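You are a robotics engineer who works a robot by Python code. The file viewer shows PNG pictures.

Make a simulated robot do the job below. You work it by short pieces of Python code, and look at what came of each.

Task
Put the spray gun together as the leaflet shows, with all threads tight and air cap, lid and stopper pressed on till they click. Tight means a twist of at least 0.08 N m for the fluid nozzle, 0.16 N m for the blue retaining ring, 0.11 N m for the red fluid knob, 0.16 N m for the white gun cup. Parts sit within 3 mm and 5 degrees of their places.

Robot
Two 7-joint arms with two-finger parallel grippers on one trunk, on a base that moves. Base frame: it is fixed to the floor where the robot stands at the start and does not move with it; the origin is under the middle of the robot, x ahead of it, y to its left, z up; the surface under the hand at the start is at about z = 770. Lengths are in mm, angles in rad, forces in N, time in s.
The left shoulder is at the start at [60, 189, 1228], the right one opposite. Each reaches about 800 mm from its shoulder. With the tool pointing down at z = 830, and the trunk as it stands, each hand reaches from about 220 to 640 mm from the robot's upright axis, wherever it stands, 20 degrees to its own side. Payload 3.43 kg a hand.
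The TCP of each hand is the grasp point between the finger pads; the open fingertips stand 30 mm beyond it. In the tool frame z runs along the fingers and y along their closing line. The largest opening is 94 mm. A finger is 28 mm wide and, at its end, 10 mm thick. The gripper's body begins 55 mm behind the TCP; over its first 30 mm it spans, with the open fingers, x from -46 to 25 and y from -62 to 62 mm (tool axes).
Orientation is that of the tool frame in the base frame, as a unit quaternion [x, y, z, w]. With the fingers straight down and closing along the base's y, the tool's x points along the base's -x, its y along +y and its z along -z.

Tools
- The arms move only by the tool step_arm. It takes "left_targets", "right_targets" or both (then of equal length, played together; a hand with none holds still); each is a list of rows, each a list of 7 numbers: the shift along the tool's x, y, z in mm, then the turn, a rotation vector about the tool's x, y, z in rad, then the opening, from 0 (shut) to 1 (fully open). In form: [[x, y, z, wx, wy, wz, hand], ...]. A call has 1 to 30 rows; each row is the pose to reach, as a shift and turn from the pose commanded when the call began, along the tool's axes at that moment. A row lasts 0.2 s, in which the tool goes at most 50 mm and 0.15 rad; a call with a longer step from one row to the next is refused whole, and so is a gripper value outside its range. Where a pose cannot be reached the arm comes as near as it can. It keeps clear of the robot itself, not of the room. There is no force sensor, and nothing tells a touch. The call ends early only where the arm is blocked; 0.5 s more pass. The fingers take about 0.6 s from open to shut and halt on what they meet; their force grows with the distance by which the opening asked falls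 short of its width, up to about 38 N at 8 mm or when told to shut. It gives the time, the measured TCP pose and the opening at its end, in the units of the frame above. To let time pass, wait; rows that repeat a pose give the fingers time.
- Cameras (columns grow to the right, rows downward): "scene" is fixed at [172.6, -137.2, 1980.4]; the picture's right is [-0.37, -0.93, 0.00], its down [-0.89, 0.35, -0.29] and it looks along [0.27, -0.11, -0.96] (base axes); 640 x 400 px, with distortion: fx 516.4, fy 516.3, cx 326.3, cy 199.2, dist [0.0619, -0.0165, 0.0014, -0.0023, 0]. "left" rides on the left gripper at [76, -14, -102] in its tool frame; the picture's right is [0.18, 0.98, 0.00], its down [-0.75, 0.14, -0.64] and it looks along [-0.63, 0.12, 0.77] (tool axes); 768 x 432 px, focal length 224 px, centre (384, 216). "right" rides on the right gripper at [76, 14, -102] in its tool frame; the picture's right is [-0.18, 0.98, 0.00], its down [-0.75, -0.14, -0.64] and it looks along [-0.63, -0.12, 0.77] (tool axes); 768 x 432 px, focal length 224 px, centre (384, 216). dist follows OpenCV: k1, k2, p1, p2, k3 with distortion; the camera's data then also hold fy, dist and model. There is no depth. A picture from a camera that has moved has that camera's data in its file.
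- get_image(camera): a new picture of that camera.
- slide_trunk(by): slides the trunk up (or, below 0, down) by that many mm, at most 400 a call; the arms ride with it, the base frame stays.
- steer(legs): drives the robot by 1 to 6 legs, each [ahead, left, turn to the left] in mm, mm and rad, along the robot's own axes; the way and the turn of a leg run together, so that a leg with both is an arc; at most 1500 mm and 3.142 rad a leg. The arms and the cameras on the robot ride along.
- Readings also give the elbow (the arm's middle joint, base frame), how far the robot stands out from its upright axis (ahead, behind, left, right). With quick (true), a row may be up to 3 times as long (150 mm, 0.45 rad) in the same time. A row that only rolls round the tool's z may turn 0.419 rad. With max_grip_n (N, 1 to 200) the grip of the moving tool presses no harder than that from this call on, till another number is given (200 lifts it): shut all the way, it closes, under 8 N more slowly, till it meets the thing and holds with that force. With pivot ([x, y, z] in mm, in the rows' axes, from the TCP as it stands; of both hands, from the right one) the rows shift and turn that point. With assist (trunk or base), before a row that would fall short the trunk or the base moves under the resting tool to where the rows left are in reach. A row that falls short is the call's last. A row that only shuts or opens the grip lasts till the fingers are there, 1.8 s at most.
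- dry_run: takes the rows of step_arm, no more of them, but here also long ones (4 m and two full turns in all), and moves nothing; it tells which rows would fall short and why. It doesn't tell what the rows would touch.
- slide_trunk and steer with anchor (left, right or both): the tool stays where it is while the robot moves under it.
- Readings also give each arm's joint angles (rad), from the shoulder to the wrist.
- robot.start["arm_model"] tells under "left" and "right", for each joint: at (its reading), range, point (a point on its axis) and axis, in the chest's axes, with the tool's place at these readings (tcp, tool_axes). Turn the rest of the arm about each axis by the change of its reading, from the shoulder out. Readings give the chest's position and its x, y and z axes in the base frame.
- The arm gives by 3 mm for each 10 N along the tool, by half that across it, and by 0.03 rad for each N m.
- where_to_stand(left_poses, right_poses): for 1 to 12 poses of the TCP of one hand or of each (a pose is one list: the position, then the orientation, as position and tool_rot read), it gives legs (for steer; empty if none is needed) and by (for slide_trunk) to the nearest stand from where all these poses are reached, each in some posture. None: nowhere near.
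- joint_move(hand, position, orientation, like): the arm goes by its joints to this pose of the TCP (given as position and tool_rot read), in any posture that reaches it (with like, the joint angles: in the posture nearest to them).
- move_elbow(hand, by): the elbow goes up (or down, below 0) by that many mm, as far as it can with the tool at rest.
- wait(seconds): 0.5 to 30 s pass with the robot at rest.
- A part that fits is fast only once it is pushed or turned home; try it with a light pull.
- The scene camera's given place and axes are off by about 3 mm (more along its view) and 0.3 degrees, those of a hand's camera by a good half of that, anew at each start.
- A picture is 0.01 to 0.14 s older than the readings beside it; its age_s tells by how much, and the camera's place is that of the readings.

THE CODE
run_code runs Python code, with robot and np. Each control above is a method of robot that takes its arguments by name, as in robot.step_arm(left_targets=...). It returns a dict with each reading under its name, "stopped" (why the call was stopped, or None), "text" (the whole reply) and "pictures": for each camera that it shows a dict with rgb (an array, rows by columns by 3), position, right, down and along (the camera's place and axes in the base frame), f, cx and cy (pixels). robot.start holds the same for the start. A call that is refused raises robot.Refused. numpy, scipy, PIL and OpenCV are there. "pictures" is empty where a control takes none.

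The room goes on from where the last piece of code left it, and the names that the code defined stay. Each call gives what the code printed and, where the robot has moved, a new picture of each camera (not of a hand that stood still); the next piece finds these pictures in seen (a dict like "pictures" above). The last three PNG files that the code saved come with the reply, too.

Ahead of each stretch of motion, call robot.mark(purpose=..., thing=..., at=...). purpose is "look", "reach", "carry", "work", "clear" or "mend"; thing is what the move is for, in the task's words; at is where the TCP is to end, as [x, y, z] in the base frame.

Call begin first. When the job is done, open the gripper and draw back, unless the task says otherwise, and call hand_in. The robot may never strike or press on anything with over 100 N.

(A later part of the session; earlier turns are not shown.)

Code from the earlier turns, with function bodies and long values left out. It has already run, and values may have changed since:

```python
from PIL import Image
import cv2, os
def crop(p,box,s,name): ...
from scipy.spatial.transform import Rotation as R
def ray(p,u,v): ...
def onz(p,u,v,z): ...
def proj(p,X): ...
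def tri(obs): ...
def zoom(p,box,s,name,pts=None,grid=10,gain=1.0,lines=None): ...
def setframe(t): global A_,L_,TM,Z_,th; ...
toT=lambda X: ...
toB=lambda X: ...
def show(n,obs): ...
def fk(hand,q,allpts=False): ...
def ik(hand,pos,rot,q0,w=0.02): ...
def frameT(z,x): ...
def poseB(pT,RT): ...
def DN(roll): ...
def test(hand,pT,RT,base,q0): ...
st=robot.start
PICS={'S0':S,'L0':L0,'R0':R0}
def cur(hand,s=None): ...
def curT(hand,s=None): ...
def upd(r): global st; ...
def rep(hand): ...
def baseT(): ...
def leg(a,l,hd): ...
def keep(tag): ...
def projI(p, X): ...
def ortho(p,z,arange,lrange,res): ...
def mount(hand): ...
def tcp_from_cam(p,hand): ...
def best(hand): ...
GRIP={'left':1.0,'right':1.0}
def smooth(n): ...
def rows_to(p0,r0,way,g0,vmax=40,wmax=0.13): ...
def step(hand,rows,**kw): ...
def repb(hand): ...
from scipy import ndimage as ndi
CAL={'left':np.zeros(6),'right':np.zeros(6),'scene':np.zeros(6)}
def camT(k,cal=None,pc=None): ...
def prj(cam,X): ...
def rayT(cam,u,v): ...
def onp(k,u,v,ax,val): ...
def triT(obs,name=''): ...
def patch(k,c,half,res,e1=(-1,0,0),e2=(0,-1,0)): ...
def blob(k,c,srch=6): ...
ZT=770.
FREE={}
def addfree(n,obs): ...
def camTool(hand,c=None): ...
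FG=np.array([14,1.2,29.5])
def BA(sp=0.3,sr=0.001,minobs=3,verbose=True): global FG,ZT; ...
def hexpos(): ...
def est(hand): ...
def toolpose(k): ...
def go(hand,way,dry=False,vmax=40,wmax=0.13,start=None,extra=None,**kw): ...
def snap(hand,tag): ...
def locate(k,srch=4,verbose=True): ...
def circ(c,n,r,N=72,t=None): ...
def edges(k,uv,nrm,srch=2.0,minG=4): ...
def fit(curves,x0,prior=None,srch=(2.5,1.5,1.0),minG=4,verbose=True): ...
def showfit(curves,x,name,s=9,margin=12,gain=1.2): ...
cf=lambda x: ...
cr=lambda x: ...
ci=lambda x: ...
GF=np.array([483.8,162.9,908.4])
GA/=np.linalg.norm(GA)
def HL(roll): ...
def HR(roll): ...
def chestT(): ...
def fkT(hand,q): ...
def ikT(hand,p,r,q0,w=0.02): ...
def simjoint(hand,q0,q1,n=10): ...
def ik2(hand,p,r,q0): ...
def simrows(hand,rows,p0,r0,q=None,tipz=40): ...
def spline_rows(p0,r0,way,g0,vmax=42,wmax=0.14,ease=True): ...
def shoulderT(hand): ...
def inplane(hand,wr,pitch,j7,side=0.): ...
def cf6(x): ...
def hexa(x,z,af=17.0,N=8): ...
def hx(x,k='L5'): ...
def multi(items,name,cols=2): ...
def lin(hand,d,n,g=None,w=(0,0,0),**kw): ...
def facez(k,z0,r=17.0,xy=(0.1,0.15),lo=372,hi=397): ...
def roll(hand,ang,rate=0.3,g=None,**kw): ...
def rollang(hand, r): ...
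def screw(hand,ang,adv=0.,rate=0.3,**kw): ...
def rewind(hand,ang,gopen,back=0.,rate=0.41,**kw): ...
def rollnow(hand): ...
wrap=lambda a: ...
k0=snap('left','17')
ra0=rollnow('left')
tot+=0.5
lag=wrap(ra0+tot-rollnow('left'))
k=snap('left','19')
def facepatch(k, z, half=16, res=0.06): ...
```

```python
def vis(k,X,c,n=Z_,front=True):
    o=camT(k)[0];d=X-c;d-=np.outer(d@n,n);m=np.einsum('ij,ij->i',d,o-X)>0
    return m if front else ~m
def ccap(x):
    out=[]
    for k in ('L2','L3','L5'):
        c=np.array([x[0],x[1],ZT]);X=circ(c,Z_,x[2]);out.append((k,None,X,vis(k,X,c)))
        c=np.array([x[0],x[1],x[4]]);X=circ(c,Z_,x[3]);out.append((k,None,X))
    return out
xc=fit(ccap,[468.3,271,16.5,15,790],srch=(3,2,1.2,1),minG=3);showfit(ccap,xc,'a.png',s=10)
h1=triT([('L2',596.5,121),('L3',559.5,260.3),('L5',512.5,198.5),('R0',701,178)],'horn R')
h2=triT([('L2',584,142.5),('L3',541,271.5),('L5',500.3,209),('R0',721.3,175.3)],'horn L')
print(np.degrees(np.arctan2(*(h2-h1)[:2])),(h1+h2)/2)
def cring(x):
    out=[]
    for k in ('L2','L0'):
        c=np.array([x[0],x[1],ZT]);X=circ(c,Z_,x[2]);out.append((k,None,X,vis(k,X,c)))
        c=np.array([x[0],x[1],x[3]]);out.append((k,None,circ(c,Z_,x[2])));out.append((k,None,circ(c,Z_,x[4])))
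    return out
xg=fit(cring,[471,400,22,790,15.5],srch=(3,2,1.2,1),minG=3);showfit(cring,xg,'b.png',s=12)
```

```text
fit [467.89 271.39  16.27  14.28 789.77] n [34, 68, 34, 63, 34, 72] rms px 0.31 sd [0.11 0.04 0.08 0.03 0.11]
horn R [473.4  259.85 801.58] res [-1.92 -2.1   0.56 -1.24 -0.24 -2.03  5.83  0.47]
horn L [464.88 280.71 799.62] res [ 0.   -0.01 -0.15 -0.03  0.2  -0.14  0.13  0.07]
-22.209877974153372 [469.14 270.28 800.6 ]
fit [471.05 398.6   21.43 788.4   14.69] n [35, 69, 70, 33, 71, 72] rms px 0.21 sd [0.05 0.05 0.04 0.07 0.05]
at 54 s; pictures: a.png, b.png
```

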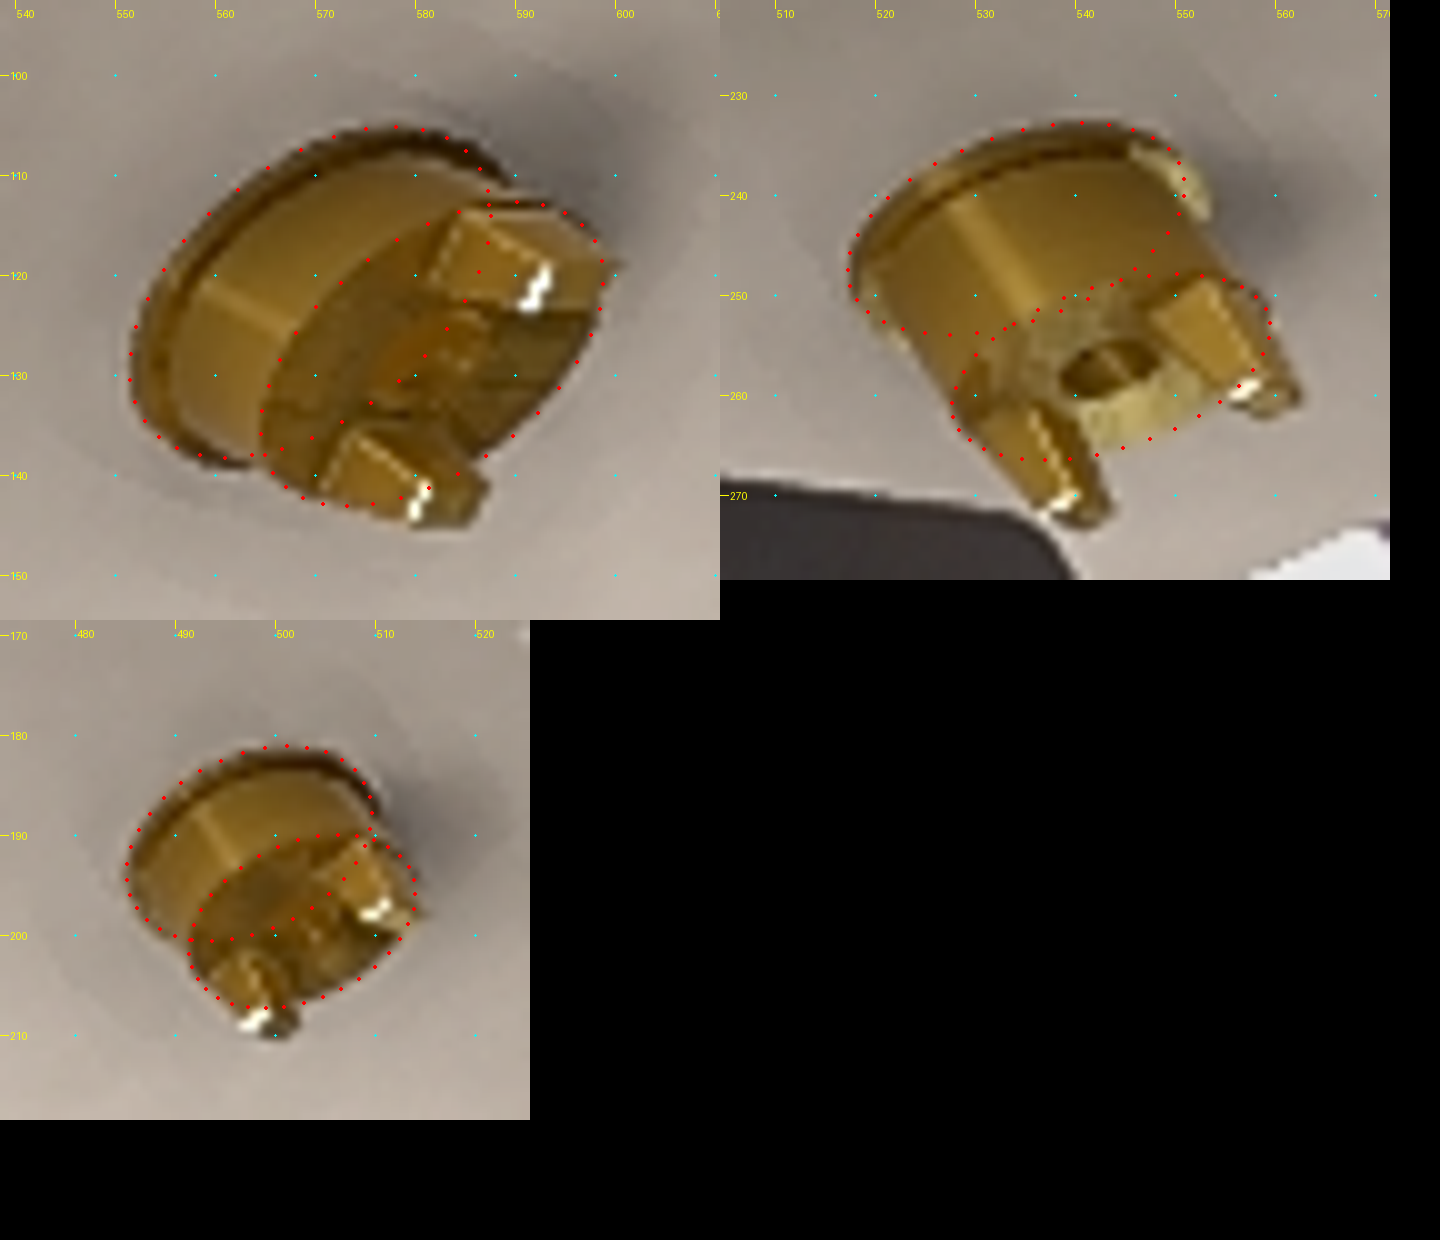

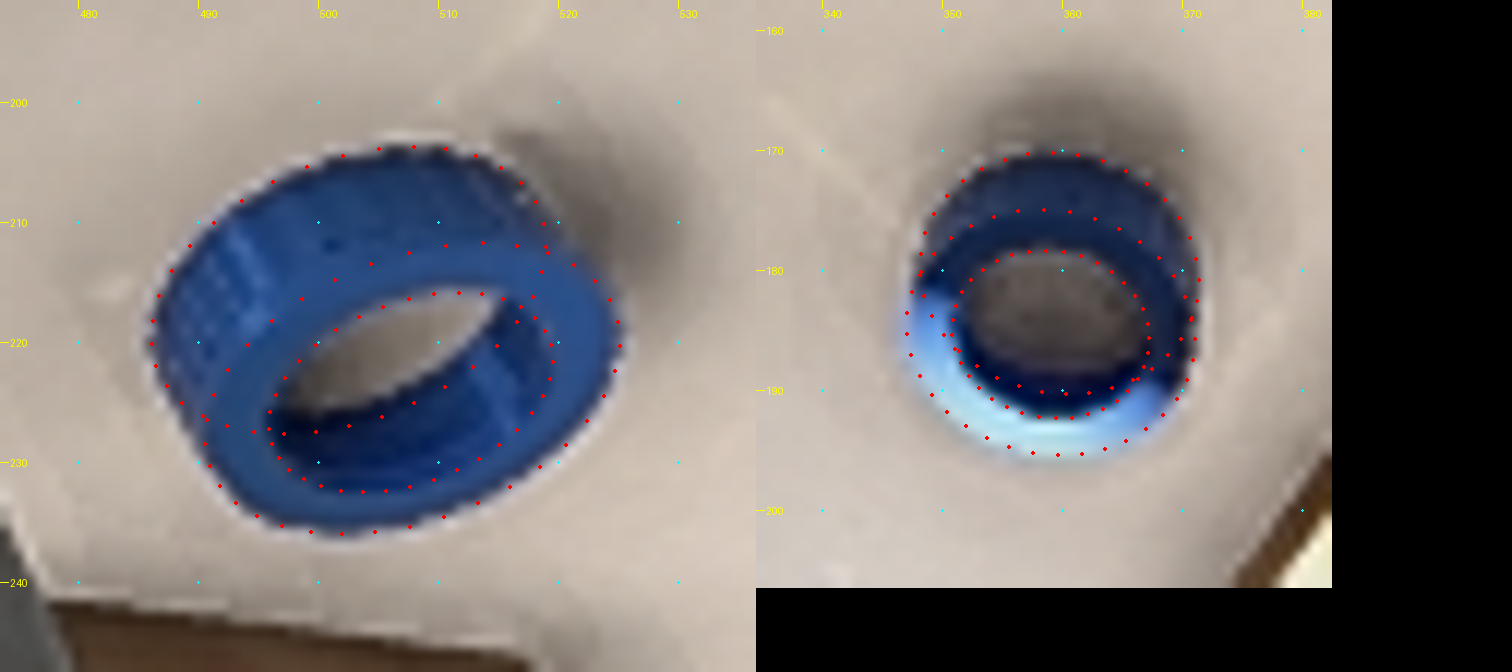

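```python
CAPC=np.array([467.9,271.4]);hang=np.radians(-20)
hd=np.array([np.sin(hang),np.cos(hang),0])
Rcap=frameT([0,0,-1],hd)
p0,r0=est('left');print(p0)
p0=GF+GA*30.5
rl=rollnow('left');print(rl)
def mixR(a,b,f): return a@R.from_rotvec(f*R.from_matrix(a.T@b).as_rotvec()).as_matrix()
hov=np.array([*CAPC,858.])
way=[(p0+GA*32,r0,0.45),inplane('left',[455,370,1020],0.3,-1.5,-0.55)+(0.5,),(hov,Rcap,0.52)]
rows=spline_rows(p0,r0,way,0.3);simrows('left',rows,p0,r0,tipz=30);print(robot.dry_run(left_targets=rows)['text'])
```

```text
[484.3  195.98 909.44]
-0.9413867202659444
0 tip [484. 182. 909.] cam [555. 317. 961.] wr [482. 417. 908.] [ 0.13  1.12  1.05  0.96 -1.71 -1.57 -2.19] 0.0 0.0
1 tip [484. 217. 908.] cam [554. 353. 962.] wr [480. 452. 909.] [ 0.25  1.13  1.05  0.94 -1.82 -1.58 -2.17] 0.0 0.0
2 tip [486. 258. 907.] cam [551. 397. 962.] wr [471. 493. 911.] [ 0.39  1.12  1.05  0.92 -1.91 -1.57 -2.15] 0.0 0.0
3 tip [491. 299. 904.] cam [544. 441. 962.] wr [456. 532. 914.] [ 0.53  1.11  1.05  0.92 -1.96 -1.55 -2.14] 0.0 0.0
4 tip [497. 340. 900.] cam [533. 486. 963.] wr [435. 566. 919.] [ 0.66  1.1   1.05  0.93 -1.98 -1.52 -2.12] 0.0 0.0
5 tip [504. 375. 896.] cam [522. 521. 963.] wr [413. 590. 924.] [ 0.76  1.07  1.05  0.96 -1.95 -1.47 -2.13] 0.0 0.0
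6 tip [510. 404. 892.] cam [511. 549. 964.] wr [393. 604. 930.] [ 0.84  1.05  1.05  1.   -1.9  -1.42 -2.14] 0.0 0.0
7 tip [516. 429. 887.] cam [500. 570. 965.] wr [375. 611. 935.] [ 0.9   1.02  1.05  1.05 -1.83 -1.37 -2.16] 0.0 0.0
8 tip [522. 452. 883.] cam [489. 587. 967.] wr [359. 612. 941.] [ 0.95  0.99  1.06  1.1  -1.74 -1.32 -2.2 ] 0.0 0.0
9 tip [526. 472. 879.] cam [479. 599. 968.] wr [347. 608. 946.] [ 0.98  0.97  1.06  1.16 -1.62 -1.28 -2.25] 0.0 0.0
10 tip [531. 491. 875.] cam [470. 608. 969.] wr [337. 600. 951.] [ 0.99  0.94  1.07  1.23 -1.48 -1.25 -2.31] 0.0 0.0
11 tip [535. 507. 870.] cam [463. 613. 971.] wr [331. 588. 956.] [ 0.99  0.92  1.07  1.29 -1.33 -1.23 -2.37] 0.0 0.0
12 tip [537. 522. 866.] cam [456. 614. 972.] wr [329. 573. 961.] [ 0.96  0.9   1.08  1.35 -1.15 -1.23 -2.43] 0.0 0.0
13 tip [540. 535. 862.] cam [452. 614. 973.] wr [330. 557. 966.] [ 0.92  0.88  1.08  1.41 -0.95 -1.24 -2.48] 0.0 0.0
14 tip [541. 546. 858.] cam [448. 610. 974.] wr [335. 538. 970.] [ 0.85  0.87  1.09  1.46 -0.74 -1.27 -2.5 ] 0.0 0.0
15 tip [542. 555. 854.] cam [447. 604. 976.] wr [343. 518. 974.] [ 0.75  0.86  1.09  1.5  -0.51 -1.29 -2.49] 0.0 0.0
16 tip [542. 560. 850.] cam [447. 596. 977.] wr [355. 498. 978.] [ 0.64  0.84  1.09  1.53 -0.28 -1.3  -2.45] 0.0 0.0
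17 tip [540. 563. 846.] cam [449. 586. 978.] wr [370. 476. 983.] [ 0.51  0.82  1.09  1.54 -0.04 -1.26 -2.4 ] 0.0 0.0
18 tip [538. 561. 842.] cam [451. 573. 979.] wr [388. 455. 988.] [ 0.38  0.8   1.09  1.54  0.19 -1.18 -2.35] 0.0 0.0
19 tip [534. 554. 838.] cam [455. 557. 979.] wr [407. 432. 994.] [ 0.25  0.77  1.08  1.53  0.42 -1.07 -2.32] 0.0 0.0
20 tip [529. 540. 834.] cam [459. 539. 980.] wr [ 427.  410. 1001.] [ 0.14  0.74  1.07  1.51  0.65 -0.92 -2.33] 0.0 0.0
21 tip [522. 515. 831.] cam [462. 516. 981.] wr [ 445.  386. 1011.] [ 0.03  0.71  1.07  1.5   0.87 -0.77 -2.37] 0.0 0.0
22 tip [514. 480. 828.] cam [462. 491. 981.] wr [ 458.  363. 1024.] [-0.05  0.66  1.05  1.5   1.08 -0.62 -2.42] 0.0 0.0
23 tip [504. 439. 826.] cam [460. 464. 980.] wr [ 465.  342. 1037.] [-0.13  0.62  1.04  1.51  1.24 -0.47 -2.47] 0.0 0.0
24 tip [495. 395. 826.] cam [455. 437. 977.] wr [ 468.  323. 1048.] [-0.2   0.59  1.03  1.53  1.39 -0.33 -2.52] 0.0 0.0
25 tip [485. 352. 826.] cam [450. 410. 973.] wr [ 469.  306. 1056.] [-0.26  0.57  1.01  1.54  1.54 -0.21 -2.58] 0.0 0.0
26 tip [477. 313. 827.] cam [444. 384. 968.] wr [ 468.  289. 1060.] [-0.31  0.59  0.96  1.57  1.71 -0.11 -2.66] 0.0 0.0
27 tip [471. 284. 828.] cam [439. 365. 965.] wr [ 468.  277. 1062.] [-0.35  0.63  0.88  1.62  1.81 -0.03 -2.7 ] 0.1 0.0
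28 tip [468. 271. 828.] cam [437. 356. 963.] wr [ 468.  271. 1063.] [-0.37  0.66  0.83  1.65  1.83  0.   -2.69] 0.0 0.0
every row is in reach
at 54 s; pictures: scene
```

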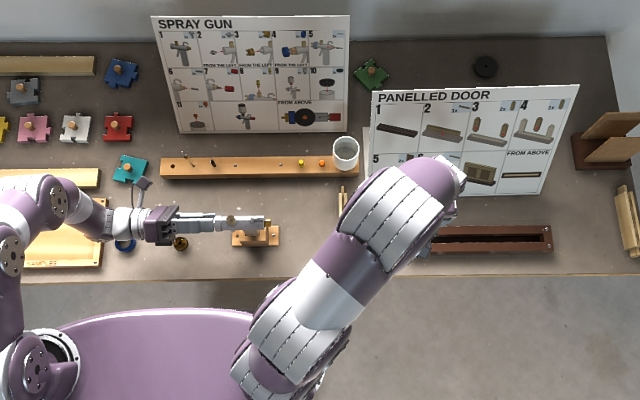

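```python
def path_rows(p0,r0,way,g0,vmax=42,wmax=0.14,blend=1.5,ease=True):
    ps=np.array([p0]+[w[0] for w in way],float);rs=[r0]+[w[1] for w in way];gs=[g0]
    for w in way: gs.append(w[2] if len(w)>2 and w[2] is not None else gs[-1])
    vm=[w[3] if len(w)>3 else vmax for w in way]
    rv=[R.from_matrix(rs[i].T@rs[i+1]).as_rotvec() for i in range(len(way))]
    c=np.array([max(np.linalg.norm(ps[i+1]-ps[i])/vm[i],np.linalg.norm(rv[i])/wmax,1e-2) for i in range(len(way))])
    t=np.r_[0,np.cumsum(c)];dt=0.02;tt=np.arange(-blend,t[-1]+blend+dt,dt);tc=np.clip(tt,0,t[-1])
    i=np.clip(np.searchsorted(t,tc,side='right')-1,0,len(way)-1);f=(tc-t[i])/c[i]
    pp=ps[i]+f[:,None]*(ps[i+1]-ps[i]);gg=np.interp(tc,t,gs)
    qq=(R.from_matrix(np.array(rs)[i])*R.from_rotvec(f[:,None]*np.array(rv)[i])).as_quat()
    for j in range(1,len(qq)):
        if qq[j]@qq[j-1]<0: qq[j]*=-1
    m=int(blend/dt)|1;sm=lambda a:ndi.uniform_filter1d(a,m,axis=0,mode='nearest')
    pp,qq,gg=sm(pp),sm(qq),sm(gg)
    T0,T1=-blend/2,t[-1]+blend/2;n=int(np.ceil(T1-T0));s=T0+(T1-T0)*np.arange(1,n+1)/n
    ip=lambda a,x:np.array([np.interp(x,tt,a[:,j]) for j in range(a.shape[1])])
    rows=[];prev=np.zeros(3)
    for x in s:
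        p=ip(pp,x);r=R.from_quat(ip(qq,x)).as_matrix()
        if x==s[-1]: p=ps[-1];r=rs[-1]
        rows.append([*map(float,r0.T@(p-p0)),*map(float,R.from_matrix(r0.T@r).as_rotvec()),float(np.clip(np.interp(x,tt,gg) if x!=s[-1] else gs[-1],0,1))])
    return rows
way=[(p0+GA*30,r0,0.45,25),inplane('left',[440,315,1045],0.2,-1.4,0.2)+(0.5,),(np.array([*CAPC,850.]),Rcap,0.52)]
rows=path_rows(p0,r0,way,0.3);simrows('left',rows,p0,r0,tipz=30);print(robot.dry_run(left_targets=rows)['text'])
```

```text
0 tip [484. 171. 909.] cam [555. 307. 961.] wr [482. 406. 908.] [ 0.1   1.12  1.05  0.96 -1.67 -1.57 -2.2 ] 0.0 0.0
1 tip [484. 189. 908.] cam [554. 326. 960.] wr [478. 424. 909.] [ 0.16  1.12  1.05  0.97 -1.72 -1.56 -2.18] 0.0 0.0
2 tip [485. 196. 904.] cam [550. 336. 955.] wr [464. 430. 914.] [ 0.19  1.1   1.05  1.04 -1.68 -1.52 -2.15] 0.0 0.0
3 tip [487. 199. 898.] cam [545. 342. 949.] wr [447. 430. 920.] [ 0.2   1.06  1.06  1.13 -1.6  -1.47 -2.12] 0.0 0.0
4 tip [488. 202. 893.] cam [539. 348. 944.] wr [432. 428. 929.] [ 0.21  1.03  1.06  1.22 -1.52 -1.43 -2.09] 0.0 0.0
5 tip [489. 206. 887.] cam [533. 353. 939.] wr [419. 424. 938.] [ 0.21  1.    1.06  1.31 -1.43 -1.38 -2.06] 0.0 0.0
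6 tip [490. 210. 882.] cam [526. 358. 935.] wr [407. 419. 948.] [ 0.19  0.96  1.07  1.38 -1.33 -1.34 -2.02] 0.0 0.0
7 tip [490. 214. 876.] cam [519. 363. 932.] wr [398. 413. 959.] [ 0.17  0.93  1.07  1.46 -1.22 -1.3  -1.98] 0.0 0.0
8 tip [490. 218. 870.] cam [513. 367. 929.] wr [390. 405. 970.] [ 0.14  0.89  1.07  1.53 -1.11 -1.26 -1.93] 0.0 0.0
9 tip [490. 222. 864.] cam [506. 371. 927.] wr [386. 397. 982.] [ 0.1   0.85  1.07  1.59 -1.   -1.22 -1.86] 0.0 0.0
10 tip [489. 226. 858.] cam [499. 373. 926.] wr [383. 387. 993.] [ 0.05  0.81  1.07  1.64 -0.89 -1.17 -1.78] 0.0 0.0
11 tip [488. 231. 852.] cam [493. 376. 925.] wr [ 384.  377. 1004.] [ 0.    0.77  1.07  1.68 -0.78 -1.11 -1.69] 0.0 0.0
12 tip [487. 235. 847.] cam [487. 378. 924.] wr [ 387.  367. 1014.] [-0.05  0.72  1.06  1.7  -0.69 -1.03 -1.59] 0.0 0.0
13 tip [485. 240. 841.] cam [481. 379. 924.] wr [ 392.  356. 1023.] [-0.1   0.68  1.06  1.72 -0.61 -0.94 -1.48] 0.0 0.0
14 tip [483. 244. 836.] cam [476. 379. 925.] wr [ 399.  346. 1030.] [-0.15  0.65  1.05  1.72 -0.55 -0.82 -1.37] 0.0 0.0
15 tip [480. 248. 831.] cam [471. 380. 926.] wr [ 409.  336. 1037.] [-0.19  0.62  1.05  1.71 -0.51 -0.69 -1.24] 0.0 0.0
16 tip [478. 253. 826.] cam [468. 379. 927.] wr [ 420.  327. 1041.] [-0.22  0.6   1.04  1.68 -0.51 -0.56 -1.1 ] 0.0 0.0
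17 tip [475. 257. 821.] cam [464. 379. 928.] wr [ 433.  318. 1044.] [-0.24  0.59  1.03  1.64 -0.55 -0.42 -0.93] 0.0 0.0
18 tip [473. 261. 819.] cam [459. 376. 933.] wr [ 442.  308. 1048.] [-0.27  0.59  1.02  1.62 -0.56 -0.31 -0.78] 0.0 0.0
19 tip [472. 264. 819.] cam [451. 371. 940.] wr [ 449.  296. 1051.] [-0.31  0.58  1.01  1.59 -0.51 -0.21 -0.67] 0.0 0.0
20 tip [470. 268. 820.] cam [444. 365. 947.] wr [ 456.  284. 1054.] [-0.34  0.59  1.    1.57 -0.5  -0.1  -0.54] 0.0 0.0
21 tip [469. 270. 820.] cam [439. 358. 953.] wr [ 465.  275. 1055.] [-0.37  0.63  0.92  1.58 -0.51 -0.02 -0.39] 0.1 0.0
22 tip [468. 271. 820.] cam [437. 356. 955.] wr [ 468.  271. 1055.] [-0.37  0.66  0.87  1.61 -0.49  0.   -0.37] 0.0 0.0
every row is in reach
at 54 s; pictures: scene
```

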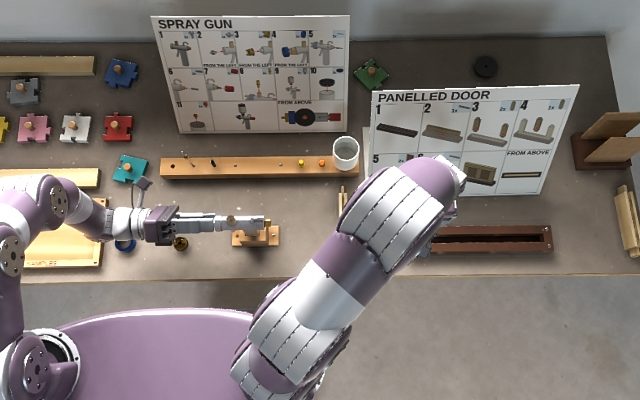

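```python
def swingtwist(ra,rb,turns=0):
    ax=np.cross(ra[:,2],rb[:,2]);s=np.linalg.norm(ax);ang=np.arctan2(s,ra[:,2]@rb[:,2])
    sw=ax/s*ang if s>1e-9 else np.zeros(3)
    M=(R.from_rotvec(sw).as_matrix()@ra).T@rb
    return sw,np.arctan2(M[1,0],M[0,0])+2*np.pi*turns
def path_rows(p0,r0,way,g0,vmax=42,wmax=0.14,blend=1.5,turns=None):
    ps=np.array([p0]+[w[0] for w in way],float);rs=[r0]+[w[1] for w in way];gs=[g0]
    for w in way: gs.append(w[2] if len(w)>2 and w[2] is not None else gs[-1])
    vm=[w[3] if len(w)>3 else vmax for w in way]
    stw=[swingtwist(rs[i],rs[i+1],0 if turns is None else turns[i]) for i in range(len(way))]
    sw=np.array([a for a,b in stw]);tw=np.array([b for a,b in stw])
    c=np.array([max(np.linalg.norm(ps[i+1]-ps[i])/vm[i],np.hypot(np.linalg.norm(sw[i]),tw[i])/wmax,1e-2) for i in range(len(way))])
    t=np.r_[0,np.cumsum(c)];dt=0.02;tt=np.arange(-blend,t[-1]+blend+dt,dt);tc=np.clip(tt,0,t[-1])
    i=np.clip(np.searchsorted(t,tc,side='right')-1,0,len(way)-1);f=(tc-t[i])/c[i]
    pp=ps[i]+f[:,None]*(ps[i+1]-ps[i]);gg=np.interp(tc,t,gs)
    qq=(R.from_rotvec(f[:,None]*sw[i])*R.from_matrix(np.array(rs)[i])*R.from_rotvec((f*tw[i])[:,None]*np.array([0,0,1.]))).as_quat()
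    for j in range(1,len(qq)):
        if qq[j]@qq[j-1]<0: qq[j]*=-1
    m=int(blend/dt)|1;sm=lambda a:ndi.uniform_filter1d(a,m,axis=0,mode='nearest')
    pp,qq,gg=sm(pp),sm(qq),sm(gg)
    T0,T1=-blend/2,t[-1]+blend/2;n=int(np.ceil(T1-T0));s=T0+(T1-T0)*np.arange(1,n+1)/n
    ip=lambda a,x:np.array([np.interp(x,tt,a[:,j]) for j in range(a.shape[1])])
    rows=[]
    for x in s:
        p=ip(pp,x);r=R.from_quat(ip(qq,x)).as_matrix()
        if x==s[-1]: p=ps[-1];r=rs[-1]
        rows.append([*map(float,r0.T@(p-p0)),*map(float,R.from_matrix(r0.T@r).as_rotvec()),float(np.clip(np.interp(x,tt,gg) if x!=s[-1] else gs[-1],0,1))])
    return rows
def dry(hand,rows):
    d=robot.dry_run(**{hand+'_targets':rows})['text'];print(len(rows),'rows:',d);return d.startswith('every')
way=[(p0+GA*30,r0,0.45,25),(np.array([*CAPC,853.]),Rcap,0.52)]
rows=[[0,0,0,0,0,0,0.32]]+path_rows(p0,r0,way,0.32);simrows('left',rows,p0,r0,tipz=30)
ok=dry('left',rows)
```

```text
0 tip [484. 163. 909.] cam [555. 299. 961.] wr [482. 398. 908.] [ 0.07  1.12  1.05  0.97 -1.64 -1.57 -2.2 ] 0.0 0.0
1 tip [484. 171. 909.] cam [555. 307. 961.] wr [482. 406. 908.] [ 0.1   1.12  1.05  0.96 -1.67 -1.57 -2.2 ] 0.0 0.0
2 tip [483. 189. 908.] cam [556. 324. 961.] wr [482. 424. 911.] [ 0.16  1.12  1.05  0.96 -1.73 -1.56 -2.17] 0.0 0.0
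3 tip [483. 196. 904.] cam [560. 328. 958.] wr [481. 430. 920.] [ 0.18  1.08  1.05  1.01 -1.75 -1.5  -2.08] 0.0 0.0
4 tip [482. 198. 899.] cam [564. 327. 953.] wr [480. 431. 932.] [ 0.18  1.03  1.05  1.06 -1.75 -1.43 -1.98] 0.0 0.0
5 tip [482. 200. 895.] cam [567. 328. 948.] wr [479. 430. 944.] [ 0.18  0.98  1.05  1.12 -1.75 -1.36 -1.87] 0.0 0.0
6 tip [481. 203. 890.] cam [568. 329. 943.] wr [479. 429. 955.] [ 0.18  0.94  1.05  1.17 -1.75 -1.29 -1.76] 0.0 0.0
7 tip [480. 206. 886.] cam [569. 332. 937.] wr [478. 427. 967.] [ 0.17  0.9   1.05  1.21 -1.74 -1.22 -1.65] 0.0 0.0
8 tip [479. 209. 881.] cam [568. 335. 932.] wr [478. 423. 978.] [ 0.16  0.85  1.05  1.26 -1.72 -1.15 -1.54] 0.0 0.0
9 tip [479. 212. 877.] cam [566. 339. 927.] wr [477. 419. 988.] [ 0.14  0.81  1.05  1.3  -1.71 -1.08 -1.43] 0.0 0.0
10 tip [478. 215. 873.] cam [563. 344. 923.] wr [476. 414. 998.] [ 0.13  0.78  1.04  1.34 -1.69 -1.   -1.31] 0.0 0.0
11 tip [477. 219. 868.] cam [559. 349. 920.] wr [ 476.  408. 1008.] [ 0.11  0.74  1.04  1.38 -1.66 -0.93 -1.2 ] 0.0 0.0
12 tip [477. 222. 864.] cam [554. 354. 918.] wr [ 475.  401. 1016.] [ 0.08  0.71  1.04  1.42 -1.64 -0.86 -1.09] 0.0 0.0
13 tip [476. 226. 860.] cam [548. 360. 917.] wr [ 474.  393. 1025.] [ 0.06  0.68  1.04  1.45 -1.61 -0.79 -0.97] 0.0 0.0
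14 tip [475. 229. 856.] cam [540. 365. 917.] wr [ 474.  385. 1032.] [ 0.03  0.65  1.03  1.47 -1.58 -0.72 -0.85] 0.0 0.0
15 tip [474. 233. 852.] cam [532. 370. 918.] wr [ 473.  376. 1039.] [-0.01  0.62  1.03  1.5  -1.55 -0.65 -0.74] 0.0 0.0
16 tip [474. 237. 849.] cam [523. 374. 920.] wr [ 473.  366. 1045.] [-0.04  0.6   1.03  1.52 -1.52 -0.58 -0.62] 0.0 0.0
17 tip [473. 241. 845.] cam [514. 377. 924.] wr [ 472.  356. 1050.] [-0.08  0.58  1.02  1.54 -1.49 -0.51 -0.49] 0.0 0.0
18 tip [472. 245. 841.] cam [504. 379. 928.] wr [ 471.  345. 1054.] [-0.12  0.57  1.02  1.55 -1.46 -0.44 -0.37] 0.0 0.0
19 tip [472. 249. 838.] cam [493. 379. 933.] wr [ 471.  334. 1057.] [-0.16  0.56  1.01  1.56 -1.43 -0.37 -0.24] 0.0 0.0
20 tip [471. 253. 835.] cam [483. 378. 938.] wr [ 470.  323. 1059.] [-0.2   0.56  1.    1.57 -1.41 -0.3  -0.11] 0.0 0.0
21 tip [470. 258. 832.] cam [472. 376. 943.] wr [ 470.  311. 1061.] [-0.24  0.56  0.99  1.57 -1.4  -0.23  0.04] 0.0 0.0
22 tip [470. 262. 829.] cam [461. 372. 948.] wr [ 469.  299. 1061.] [-0.28  0.58  0.97  1.58 -1.4  -0.15  0.19] 0.0 0.0
23 tip [469. 266. 826.] cam [450. 366. 953.] wr [ 468.  286. 1060.] [-0.32  0.6   0.93  1.59 -1.4  -0.08  0.35] 0.0 0.0
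24 tip [468. 270. 824.] cam [440. 359. 957.] wr [ 468.  275. 1059.] [-0.36  0.64  0.88  1.62 -1.36 -0.02  0.45] 0.0 0.0
25 tip [468. 271. 823.] cam [437. 356. 958.] wr [ 468.  271. 1058.] [-0.37  0.66  0.85  1.63 -1.34 -0.    0.48] 0.0 0.0
26 rows: every row is in reach
at 54 s; pictures: scene
```

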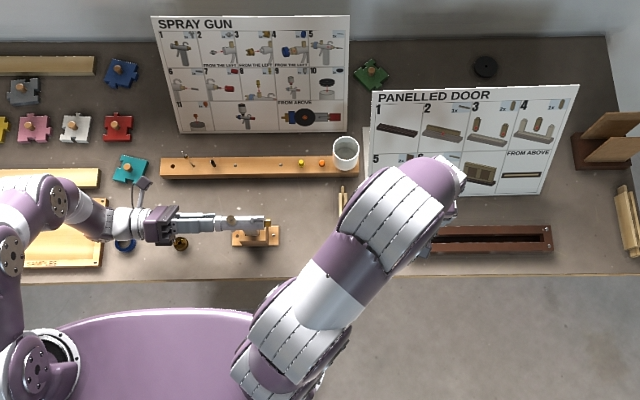

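```python
robot.mark(purpose='clear',thing='fluid nozzle',at=list(toB(p0)))
step('left',rows[:1])
robot.mark(purpose='reach',thing='air cap',at=list(toB([*CAPC,805])))
step('left',rows[1:]);repb('left')
k=snap('left','20');locate(k,5)
zoom(PICS[k],(325,95,445,215),8,'a.png',gain=1.3)
```

```text
left T [469.51 272.77 854.25] rd [468.49 273.42 852.2 ] z [-0.0067, 0.0043, -1.0] x [-0.341, 0.94, 0.0063] w 47.9 q [-0.365, 0.667, 0.848, 1.63, -0.848, 0.002, -0.019] t 60.2
L20 n 15 ok 12 med 0.14 cor [-1.08  0.9  -0.8 ] [ 0.06 -0.69  1.83] tool [468.63 273.75 853.48] [-0.006, 0.0043, -1.0]
at 60 s; pictures: scene, left, a.png
```

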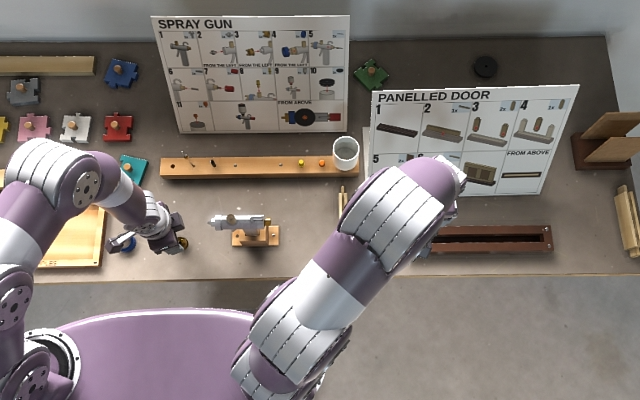

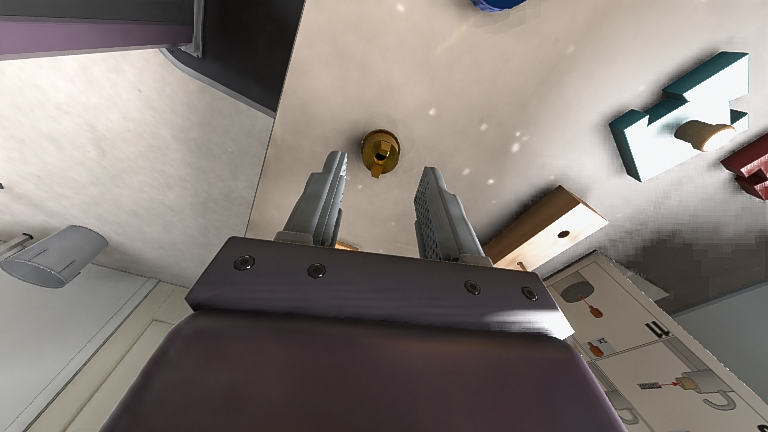

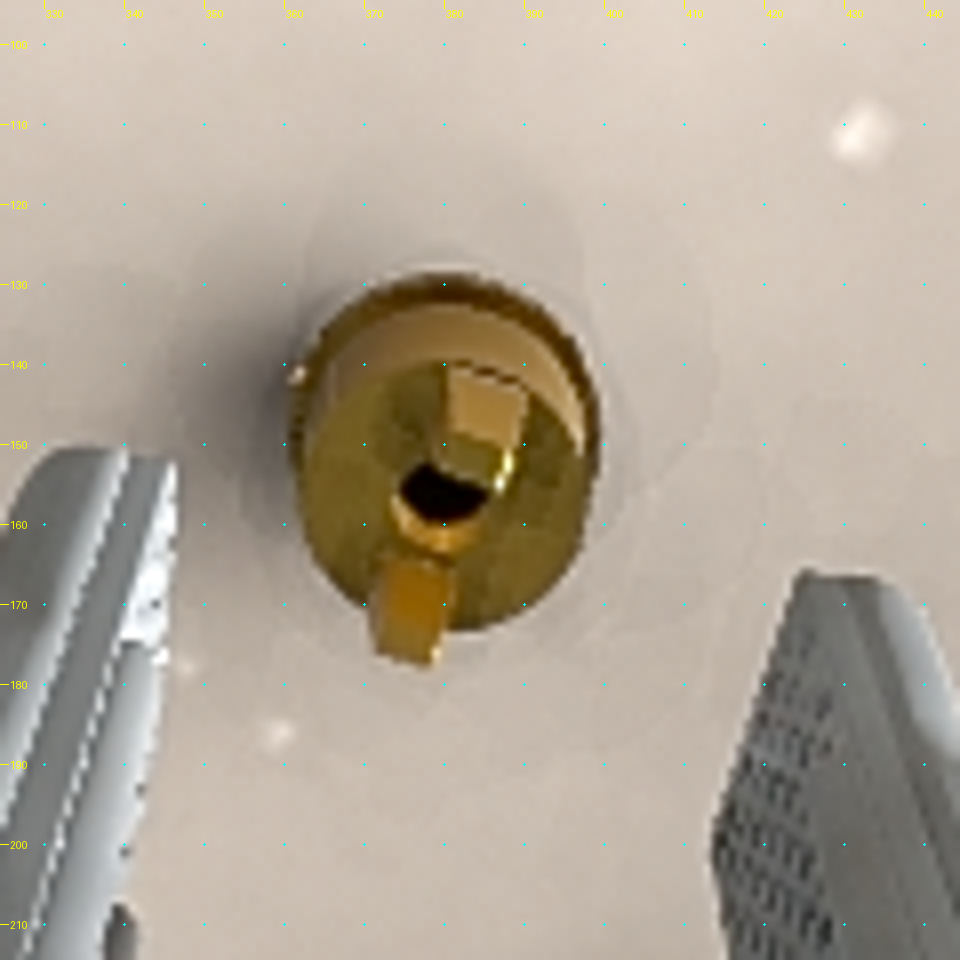

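```python
E=BA(sp=0.7,sr=0.0013,verbose=False);print(CAL['left'][:3],CAL['left'][3:]*1000,ZT,FG,{k:FREE[k] for k in ('front','rear','inlet','nhole')})
def ccap(x):
    out=[]
    for k in ('L2','L3','L5','L20'):
        c=np.array([x[0],x[1],ZT+x[5]]);X=circ(c,Z_,x[2]);out.append((k,None,X,vis(k,X,c)&(k=='L20')))
        c=np.array([x[0],x[1],x[4]]);X=circ(c,Z_,x[3]);out.append((k,None,X))
    return out
xc=fit(ccap,[467.9,271.4,16.2,14.2,789.7,0],prior=[3,3,1,1,2,0.3],srch=(2,1.2,1),minG=3)
for z in (799,800):
    a=onp('L20',384,152,2,z);b=onp('L20',375.3,174.6,2,z);print(a,b,(a+b)/2,np.degrees(np.arctan2(*(a-b)[:2])))
print(triT([('L2',584,142.5),('L3',541,271.5),('L5',500.3,209),('L20',384,152)]),triT([('L2',596.5,121),('L3',559.5,260.3),('L5',512.5,198.5),('L20',375.3,174.6)]))
im,X,_=patch('L20',[xc[0],xc[1],799.5],20,0.05);Image.fromarray(im).save('a.png')
print(toolpose('L20'))
```

```text
[ 0.77 -0.28  2.24] [ 0.14 -0.58  3.07] 771.6366504514623 [14.25  0.98 28.38] {'front': array([483.93, 162.56, 908.17]), 'rear': array([485.67,  48.75, 907.39]), 'inlet': array([484.75, 125.24, 945.31]), 'nhole': array([654.3 , 247.19, 802.12])}
fit [467.95 271.23  16.16  14.31 789.72  -0.31] n [0, 68, 0, 61, 0, 72, 31, 67] rms px 0.34 sd [0.04 0.04 0.1  0.03 0.05 0.37]
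[466.28 280.29 799.  ] [469.9  260.78 799.  ] [468.09 270.54 799.  ] -10.497956155176114
[466.06 280.67 800.  ] [469.65 261.28 800.  ] [467.86 270.98 800.  ] -10.497956155176064
 [465.87 280.52 800.31] res [-0.25  0.11 -0.19  0.18  0.06 -0.12 -0.34  0.22]
 [469.46 261.18 800.28] res [-0.23  0.06 -0.02  0.2  -0.06 -0.19 -0.29  0.16]
[465.87 280.52 800.31] [469.46 261.18 800.28]
(array([468.87, 273.55, 853.94]), array([[-0.34,  0.94, -0.01],
       [ 0.94,  0.34,  0.  ],
       [ 0.01, -0.  , -1.  ]]))
at 60 s; pictures: a.png
```

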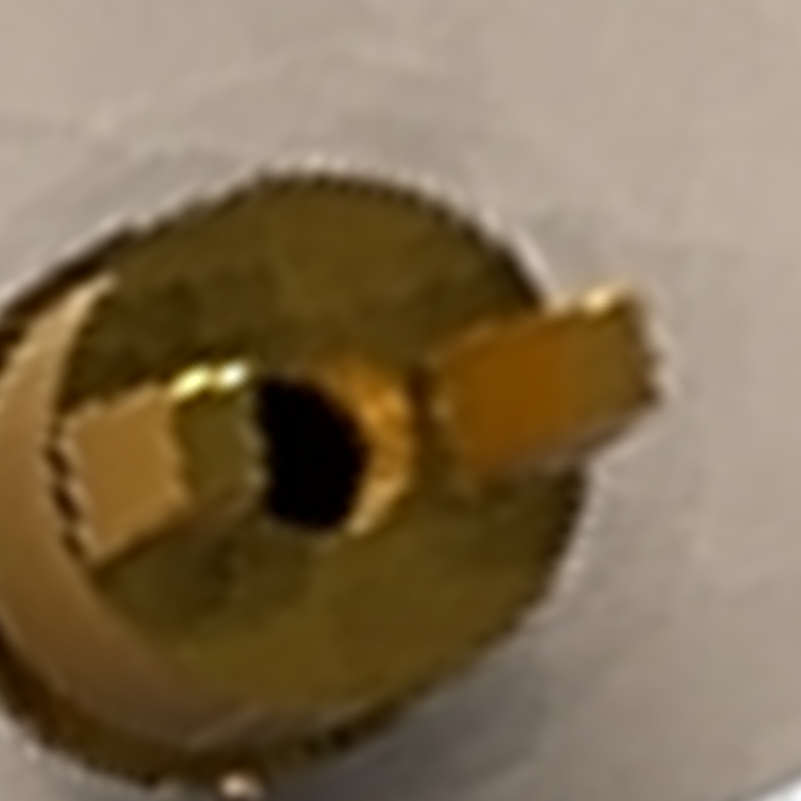

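```python
CAPC=np.array([467.85,271.1]);hang=np.radians(-10.5);Rcap=frameT([0,0,-1],[np.sin(hang),np.cos(hang),0])
p0,r0=toolpose('L20')
rows=path_rows(p0,r0,[(np.array([*CAPC,825]),Rcap,0.45,20),(np.array([*CAPC,805.5]),Rcap,0.42,14)],GRIP['left'],blend=1.0)
if dry('left',rows):
    step('left',rows);repb('left')
    k=snap('left','21');locate(k,4)
    tp,tr=toolpose(k);print(tr.T@(np.array([*CAPC,789.7])-tp))
    zoom(PICS[k],(325,125,445,235),8,'a.png',gain=1.3)
```

```text
4 rows: every row is in reach
left T [467.7  270.76 805.93] rd [468.   269.91 804.6 ] z [0.0065, -0.0006, -1.0] x [-0.1854, 0.9827, -0.0018] w 39.9 q [-0.372, 0.731, 1.052, 1.351, -0.918, 0.0, -0.103] t 61.6
L21 n 10 ok 9 med 0.15 cor [ 0.41  0.1  -0.16] [0.49 0.3  0.18] tool [468.09 270.91 805.72] [0.0062, -0.0001, -1.0]
[ 0.25 -0.3  16.02]
at 62 s; pictures: scene, left, a.png
```

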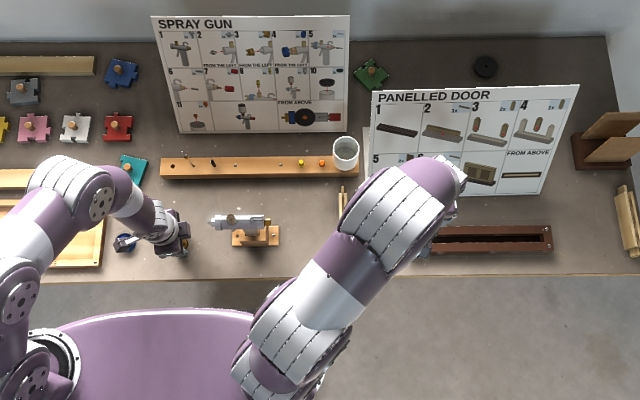

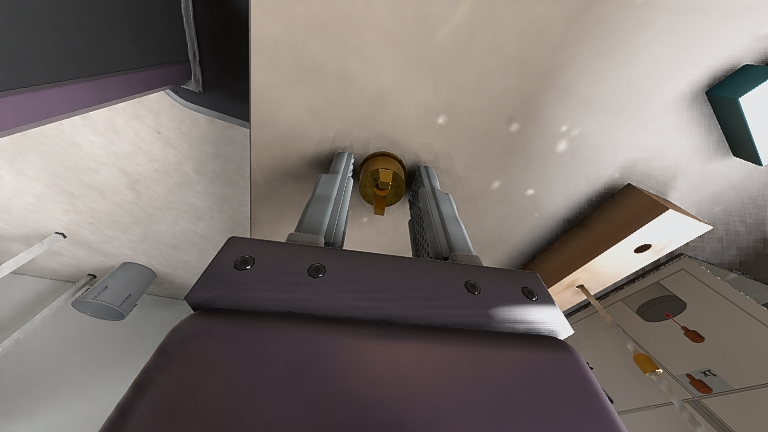

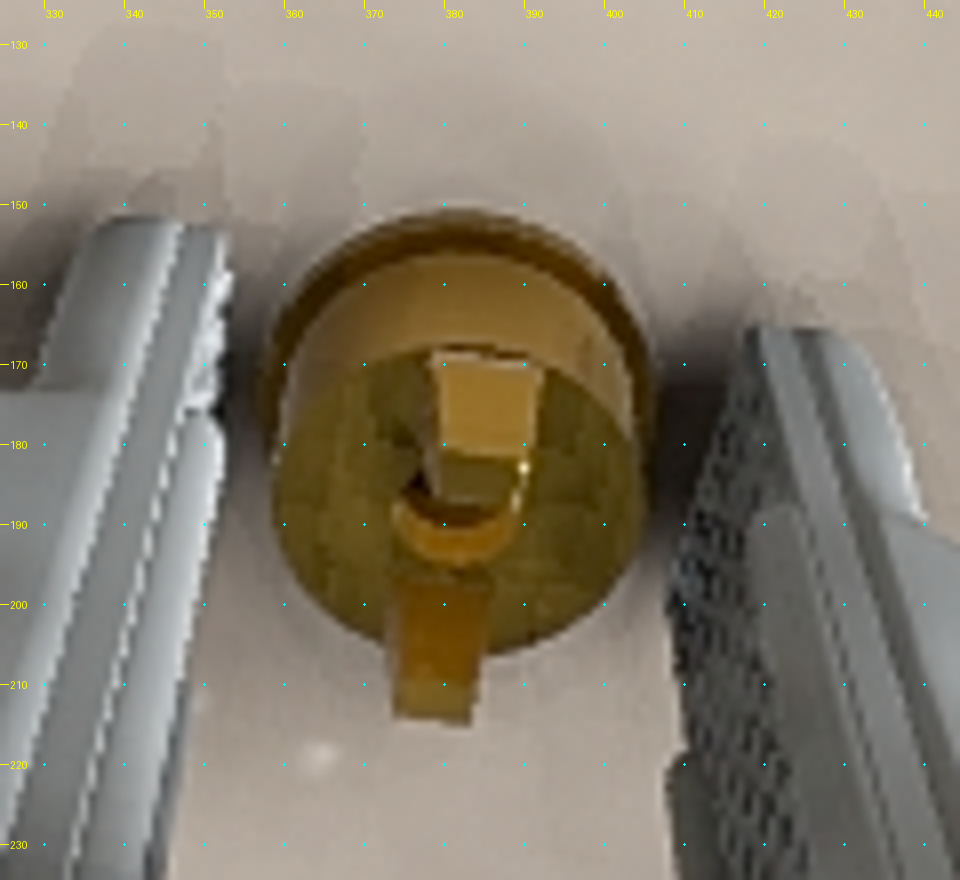

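```python
step('left',[[0,0,0,0,0,0,0.0]],max_grip_n=35);repb('left')
k=snap('left','22');locate(k,4)
ct=camTool('left')
def ccapT(x,k='L22'):
    X=circ([x[0],x[1],x[2]],[0,0,1],14.2);uv=prj(ct,X);m=(uv[:,0]>362)&(uv[:,0]<401)&((uv[:,0]<372)|(uv[:,0]>393)|(uv[:,1]>195)&(uv[:,0]>386))
    X2=circ([x[0],x[1],x[2]+18.1],[0,0,1],16.2);uv=prj(ct,X2);m2=(uv[:,1]<165)&(uv[:,0]>364)&(uv[:,0]<401)
    return [(k,ct,X,m),(k,ct,X2,m2)]
xk=fit(ccapT,[0.2,0,16],prior=[2,2,0.2],srch=(1.5,1),minG=3);showfit(ccapT,xk,'a.png',s=12,margin=15)
GF=np.array([483.9,162.6,908.2])
p0,r0=toolpose('L22')
way=[(p0+[0,0,45],r0,0.0,30),(GF+GA*66,HL(np.pi),0.0)]
rows=path_rows(p0,r0,way,0.0);simrows('left',rows,p0,r0,tipz=34);dry('left',rows)
```

```text
left T [467.7  270.98 805.85] rd [468.03 270.14 804.6 ] z [0.0058, 0.0003, -1.0] x [-0.1854, 0.9827, -0.0008] w 28.1 q [-0.372, 0.733, 1.051, 1.353, -0.918, 0.0, -0.105] t 62.1
L22 n 10 ok 9 med 0.11 cor [ 0.67  0.16 -0.31] [-0.4   0.66 -0.22] tool [468.28 271.1  805.55] [0.0052, -0.0001, -1.0]
fit [ 0.51  0.06 15.26] n [27, 19] rms px 0.27 sd [0.14 0.06 0.26]
0 tip [468. 271. 781.] cam [451. 360. 919.] wr [ 467.  271. 1020.] [-0.37  0.72  1.01  1.41 -0.91  0.   -0.11] 0.0 0.0
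1 tip [469. 271. 805.] cam [451. 360. 943.] wr [ 467.  272. 1044.] [-0.37  0.67  0.93  1.54 -0.93 -0.01 -0.09] 0.1 0.0
2 tip [469. 266. 820.] cam [453. 366. 950.] wr [ 468.  286. 1058.] [-0.32  0.64  0.88  1.62 -1.1  -0.09  0.02] 0.0 0.0
3 tip [471. 258. 825.] cam [455. 375. 942.] wr [ 469.  309. 1059.] [-0.25  0.64  0.88  1.65 -1.19 -0.22  0.02] 0.0 0.0
4 tip [472. 250. 831.] cam [458. 381. 932.] wr [ 470.  332. 1056.] [-0.17  0.65  0.87  1.66 -1.28 -0.36  0.01] 0.0 0.0
5 tip [473. 242. 838.] cam [460. 386. 920.] wr [ 471.  353. 1050.] [-0.09  0.67  0.87  1.65 -1.37 -0.49 -0.  ] 0.0 0.0
6 tip [474. 235. 845.] cam [463. 388. 907.] wr [ 472.  372. 1041.] [-0.02  0.71  0.87  1.63 -1.45 -0.62 -0.01] 0.0 0.0
7 tip [476. 228. 853.] cam [466. 388. 894.] wr [ 474.  390. 1029.] [ 0.04  0.76  0.87  1.59 -1.53 -0.75 -0.02] 0.0 0.0
8 tip [477. 221. 861.] cam [468. 385. 881.] wr [ 475.  405. 1014.] [ 0.1   0.81  0.87  1.54 -1.6  -0.87 -0.03] 0.0 0.0
9 tip [478. 215. 870.] cam [471. 380. 868.] wr [476. 417. 997.] [ 0.14  0.88  0.87  1.48 -1.66 -1.   -0.03] 0.0 0.0
10 tip [480. 209. 879.] cam [474. 373. 854.] wr [477. 427. 978.] [ 0.17  0.95  0.86  1.41 -1.71 -1.13 -0.04] 0.0 0.0
11 tip [481. 204. 888.] cam [476. 363. 842.] wr [479. 433. 957.] [ 0.19  1.02  0.86  1.33 -1.74 -1.26 -0.04] 0.0 0.0
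12 tip [482. 199. 897.] cam [479. 351. 831.] wr [480. 435. 936.] [ 0.2   1.1   0.86  1.24 -1.76 -1.4  -0.05] 0.0 0.0
13 tip [483. 196. 905.] cam [482. 339. 822.] wr [481. 435. 916.] [ 0.19  1.18  0.86  1.16 -1.76 -1.52 -0.05] 0.0 0.0
14 tip [484. 195. 908.] cam [483. 334. 819.] wr [482. 434. 909.] [ 0.19  1.2   0.86  1.13 -1.76 -1.56 -0.05] 0.0 0.0
15 rows: every row is in reach
at 62 s; pictures: scene, left, a.png
```

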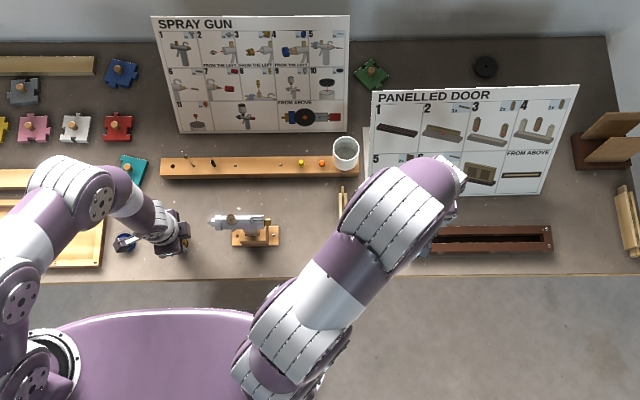

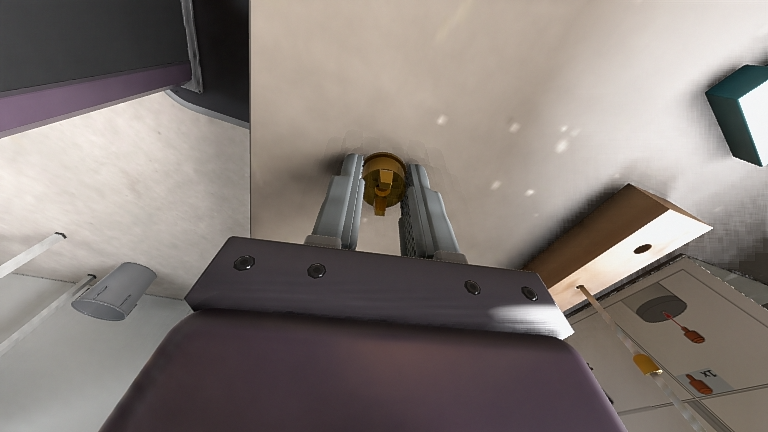

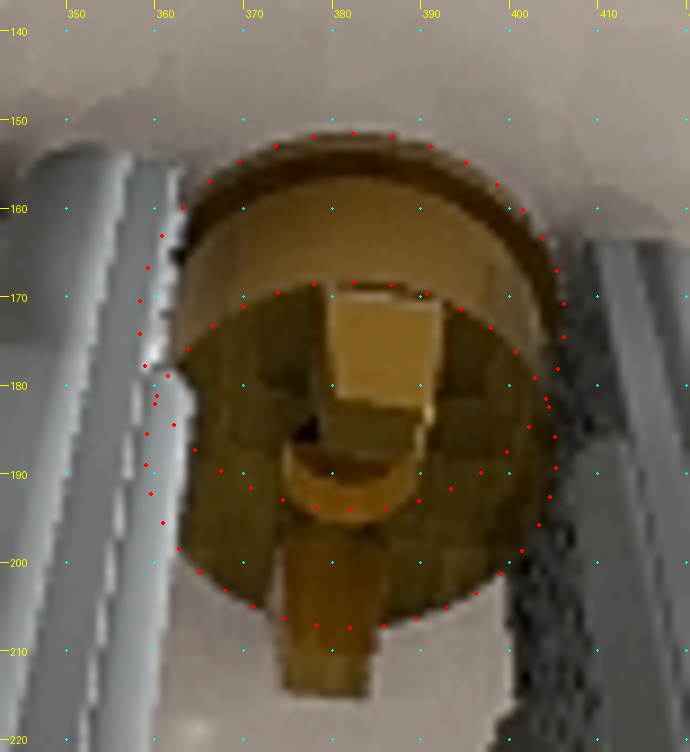

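```python
robot.mark(purpose='carry',thing='air cap',at=list(toB(GF+GA*34)))
step('left',rows);repb('left')
k=snap('left','23')
zoom(PICS[k],(325,105,445,235),7,'a.png',gain=1.4)
```

```text
left T [482.39 228.95 908.83] rd [482.97 228.21 905.4 ] z [0.0022, -1.0, -0.0016] x [-0.0002, 0.0016, -1.0] w 27.4 q [0.194, 1.332, 0.585, 1.347, -1.773, -1.545, -0.119] t 65.7
at 66 s; pictures: scene, left, a.png
```

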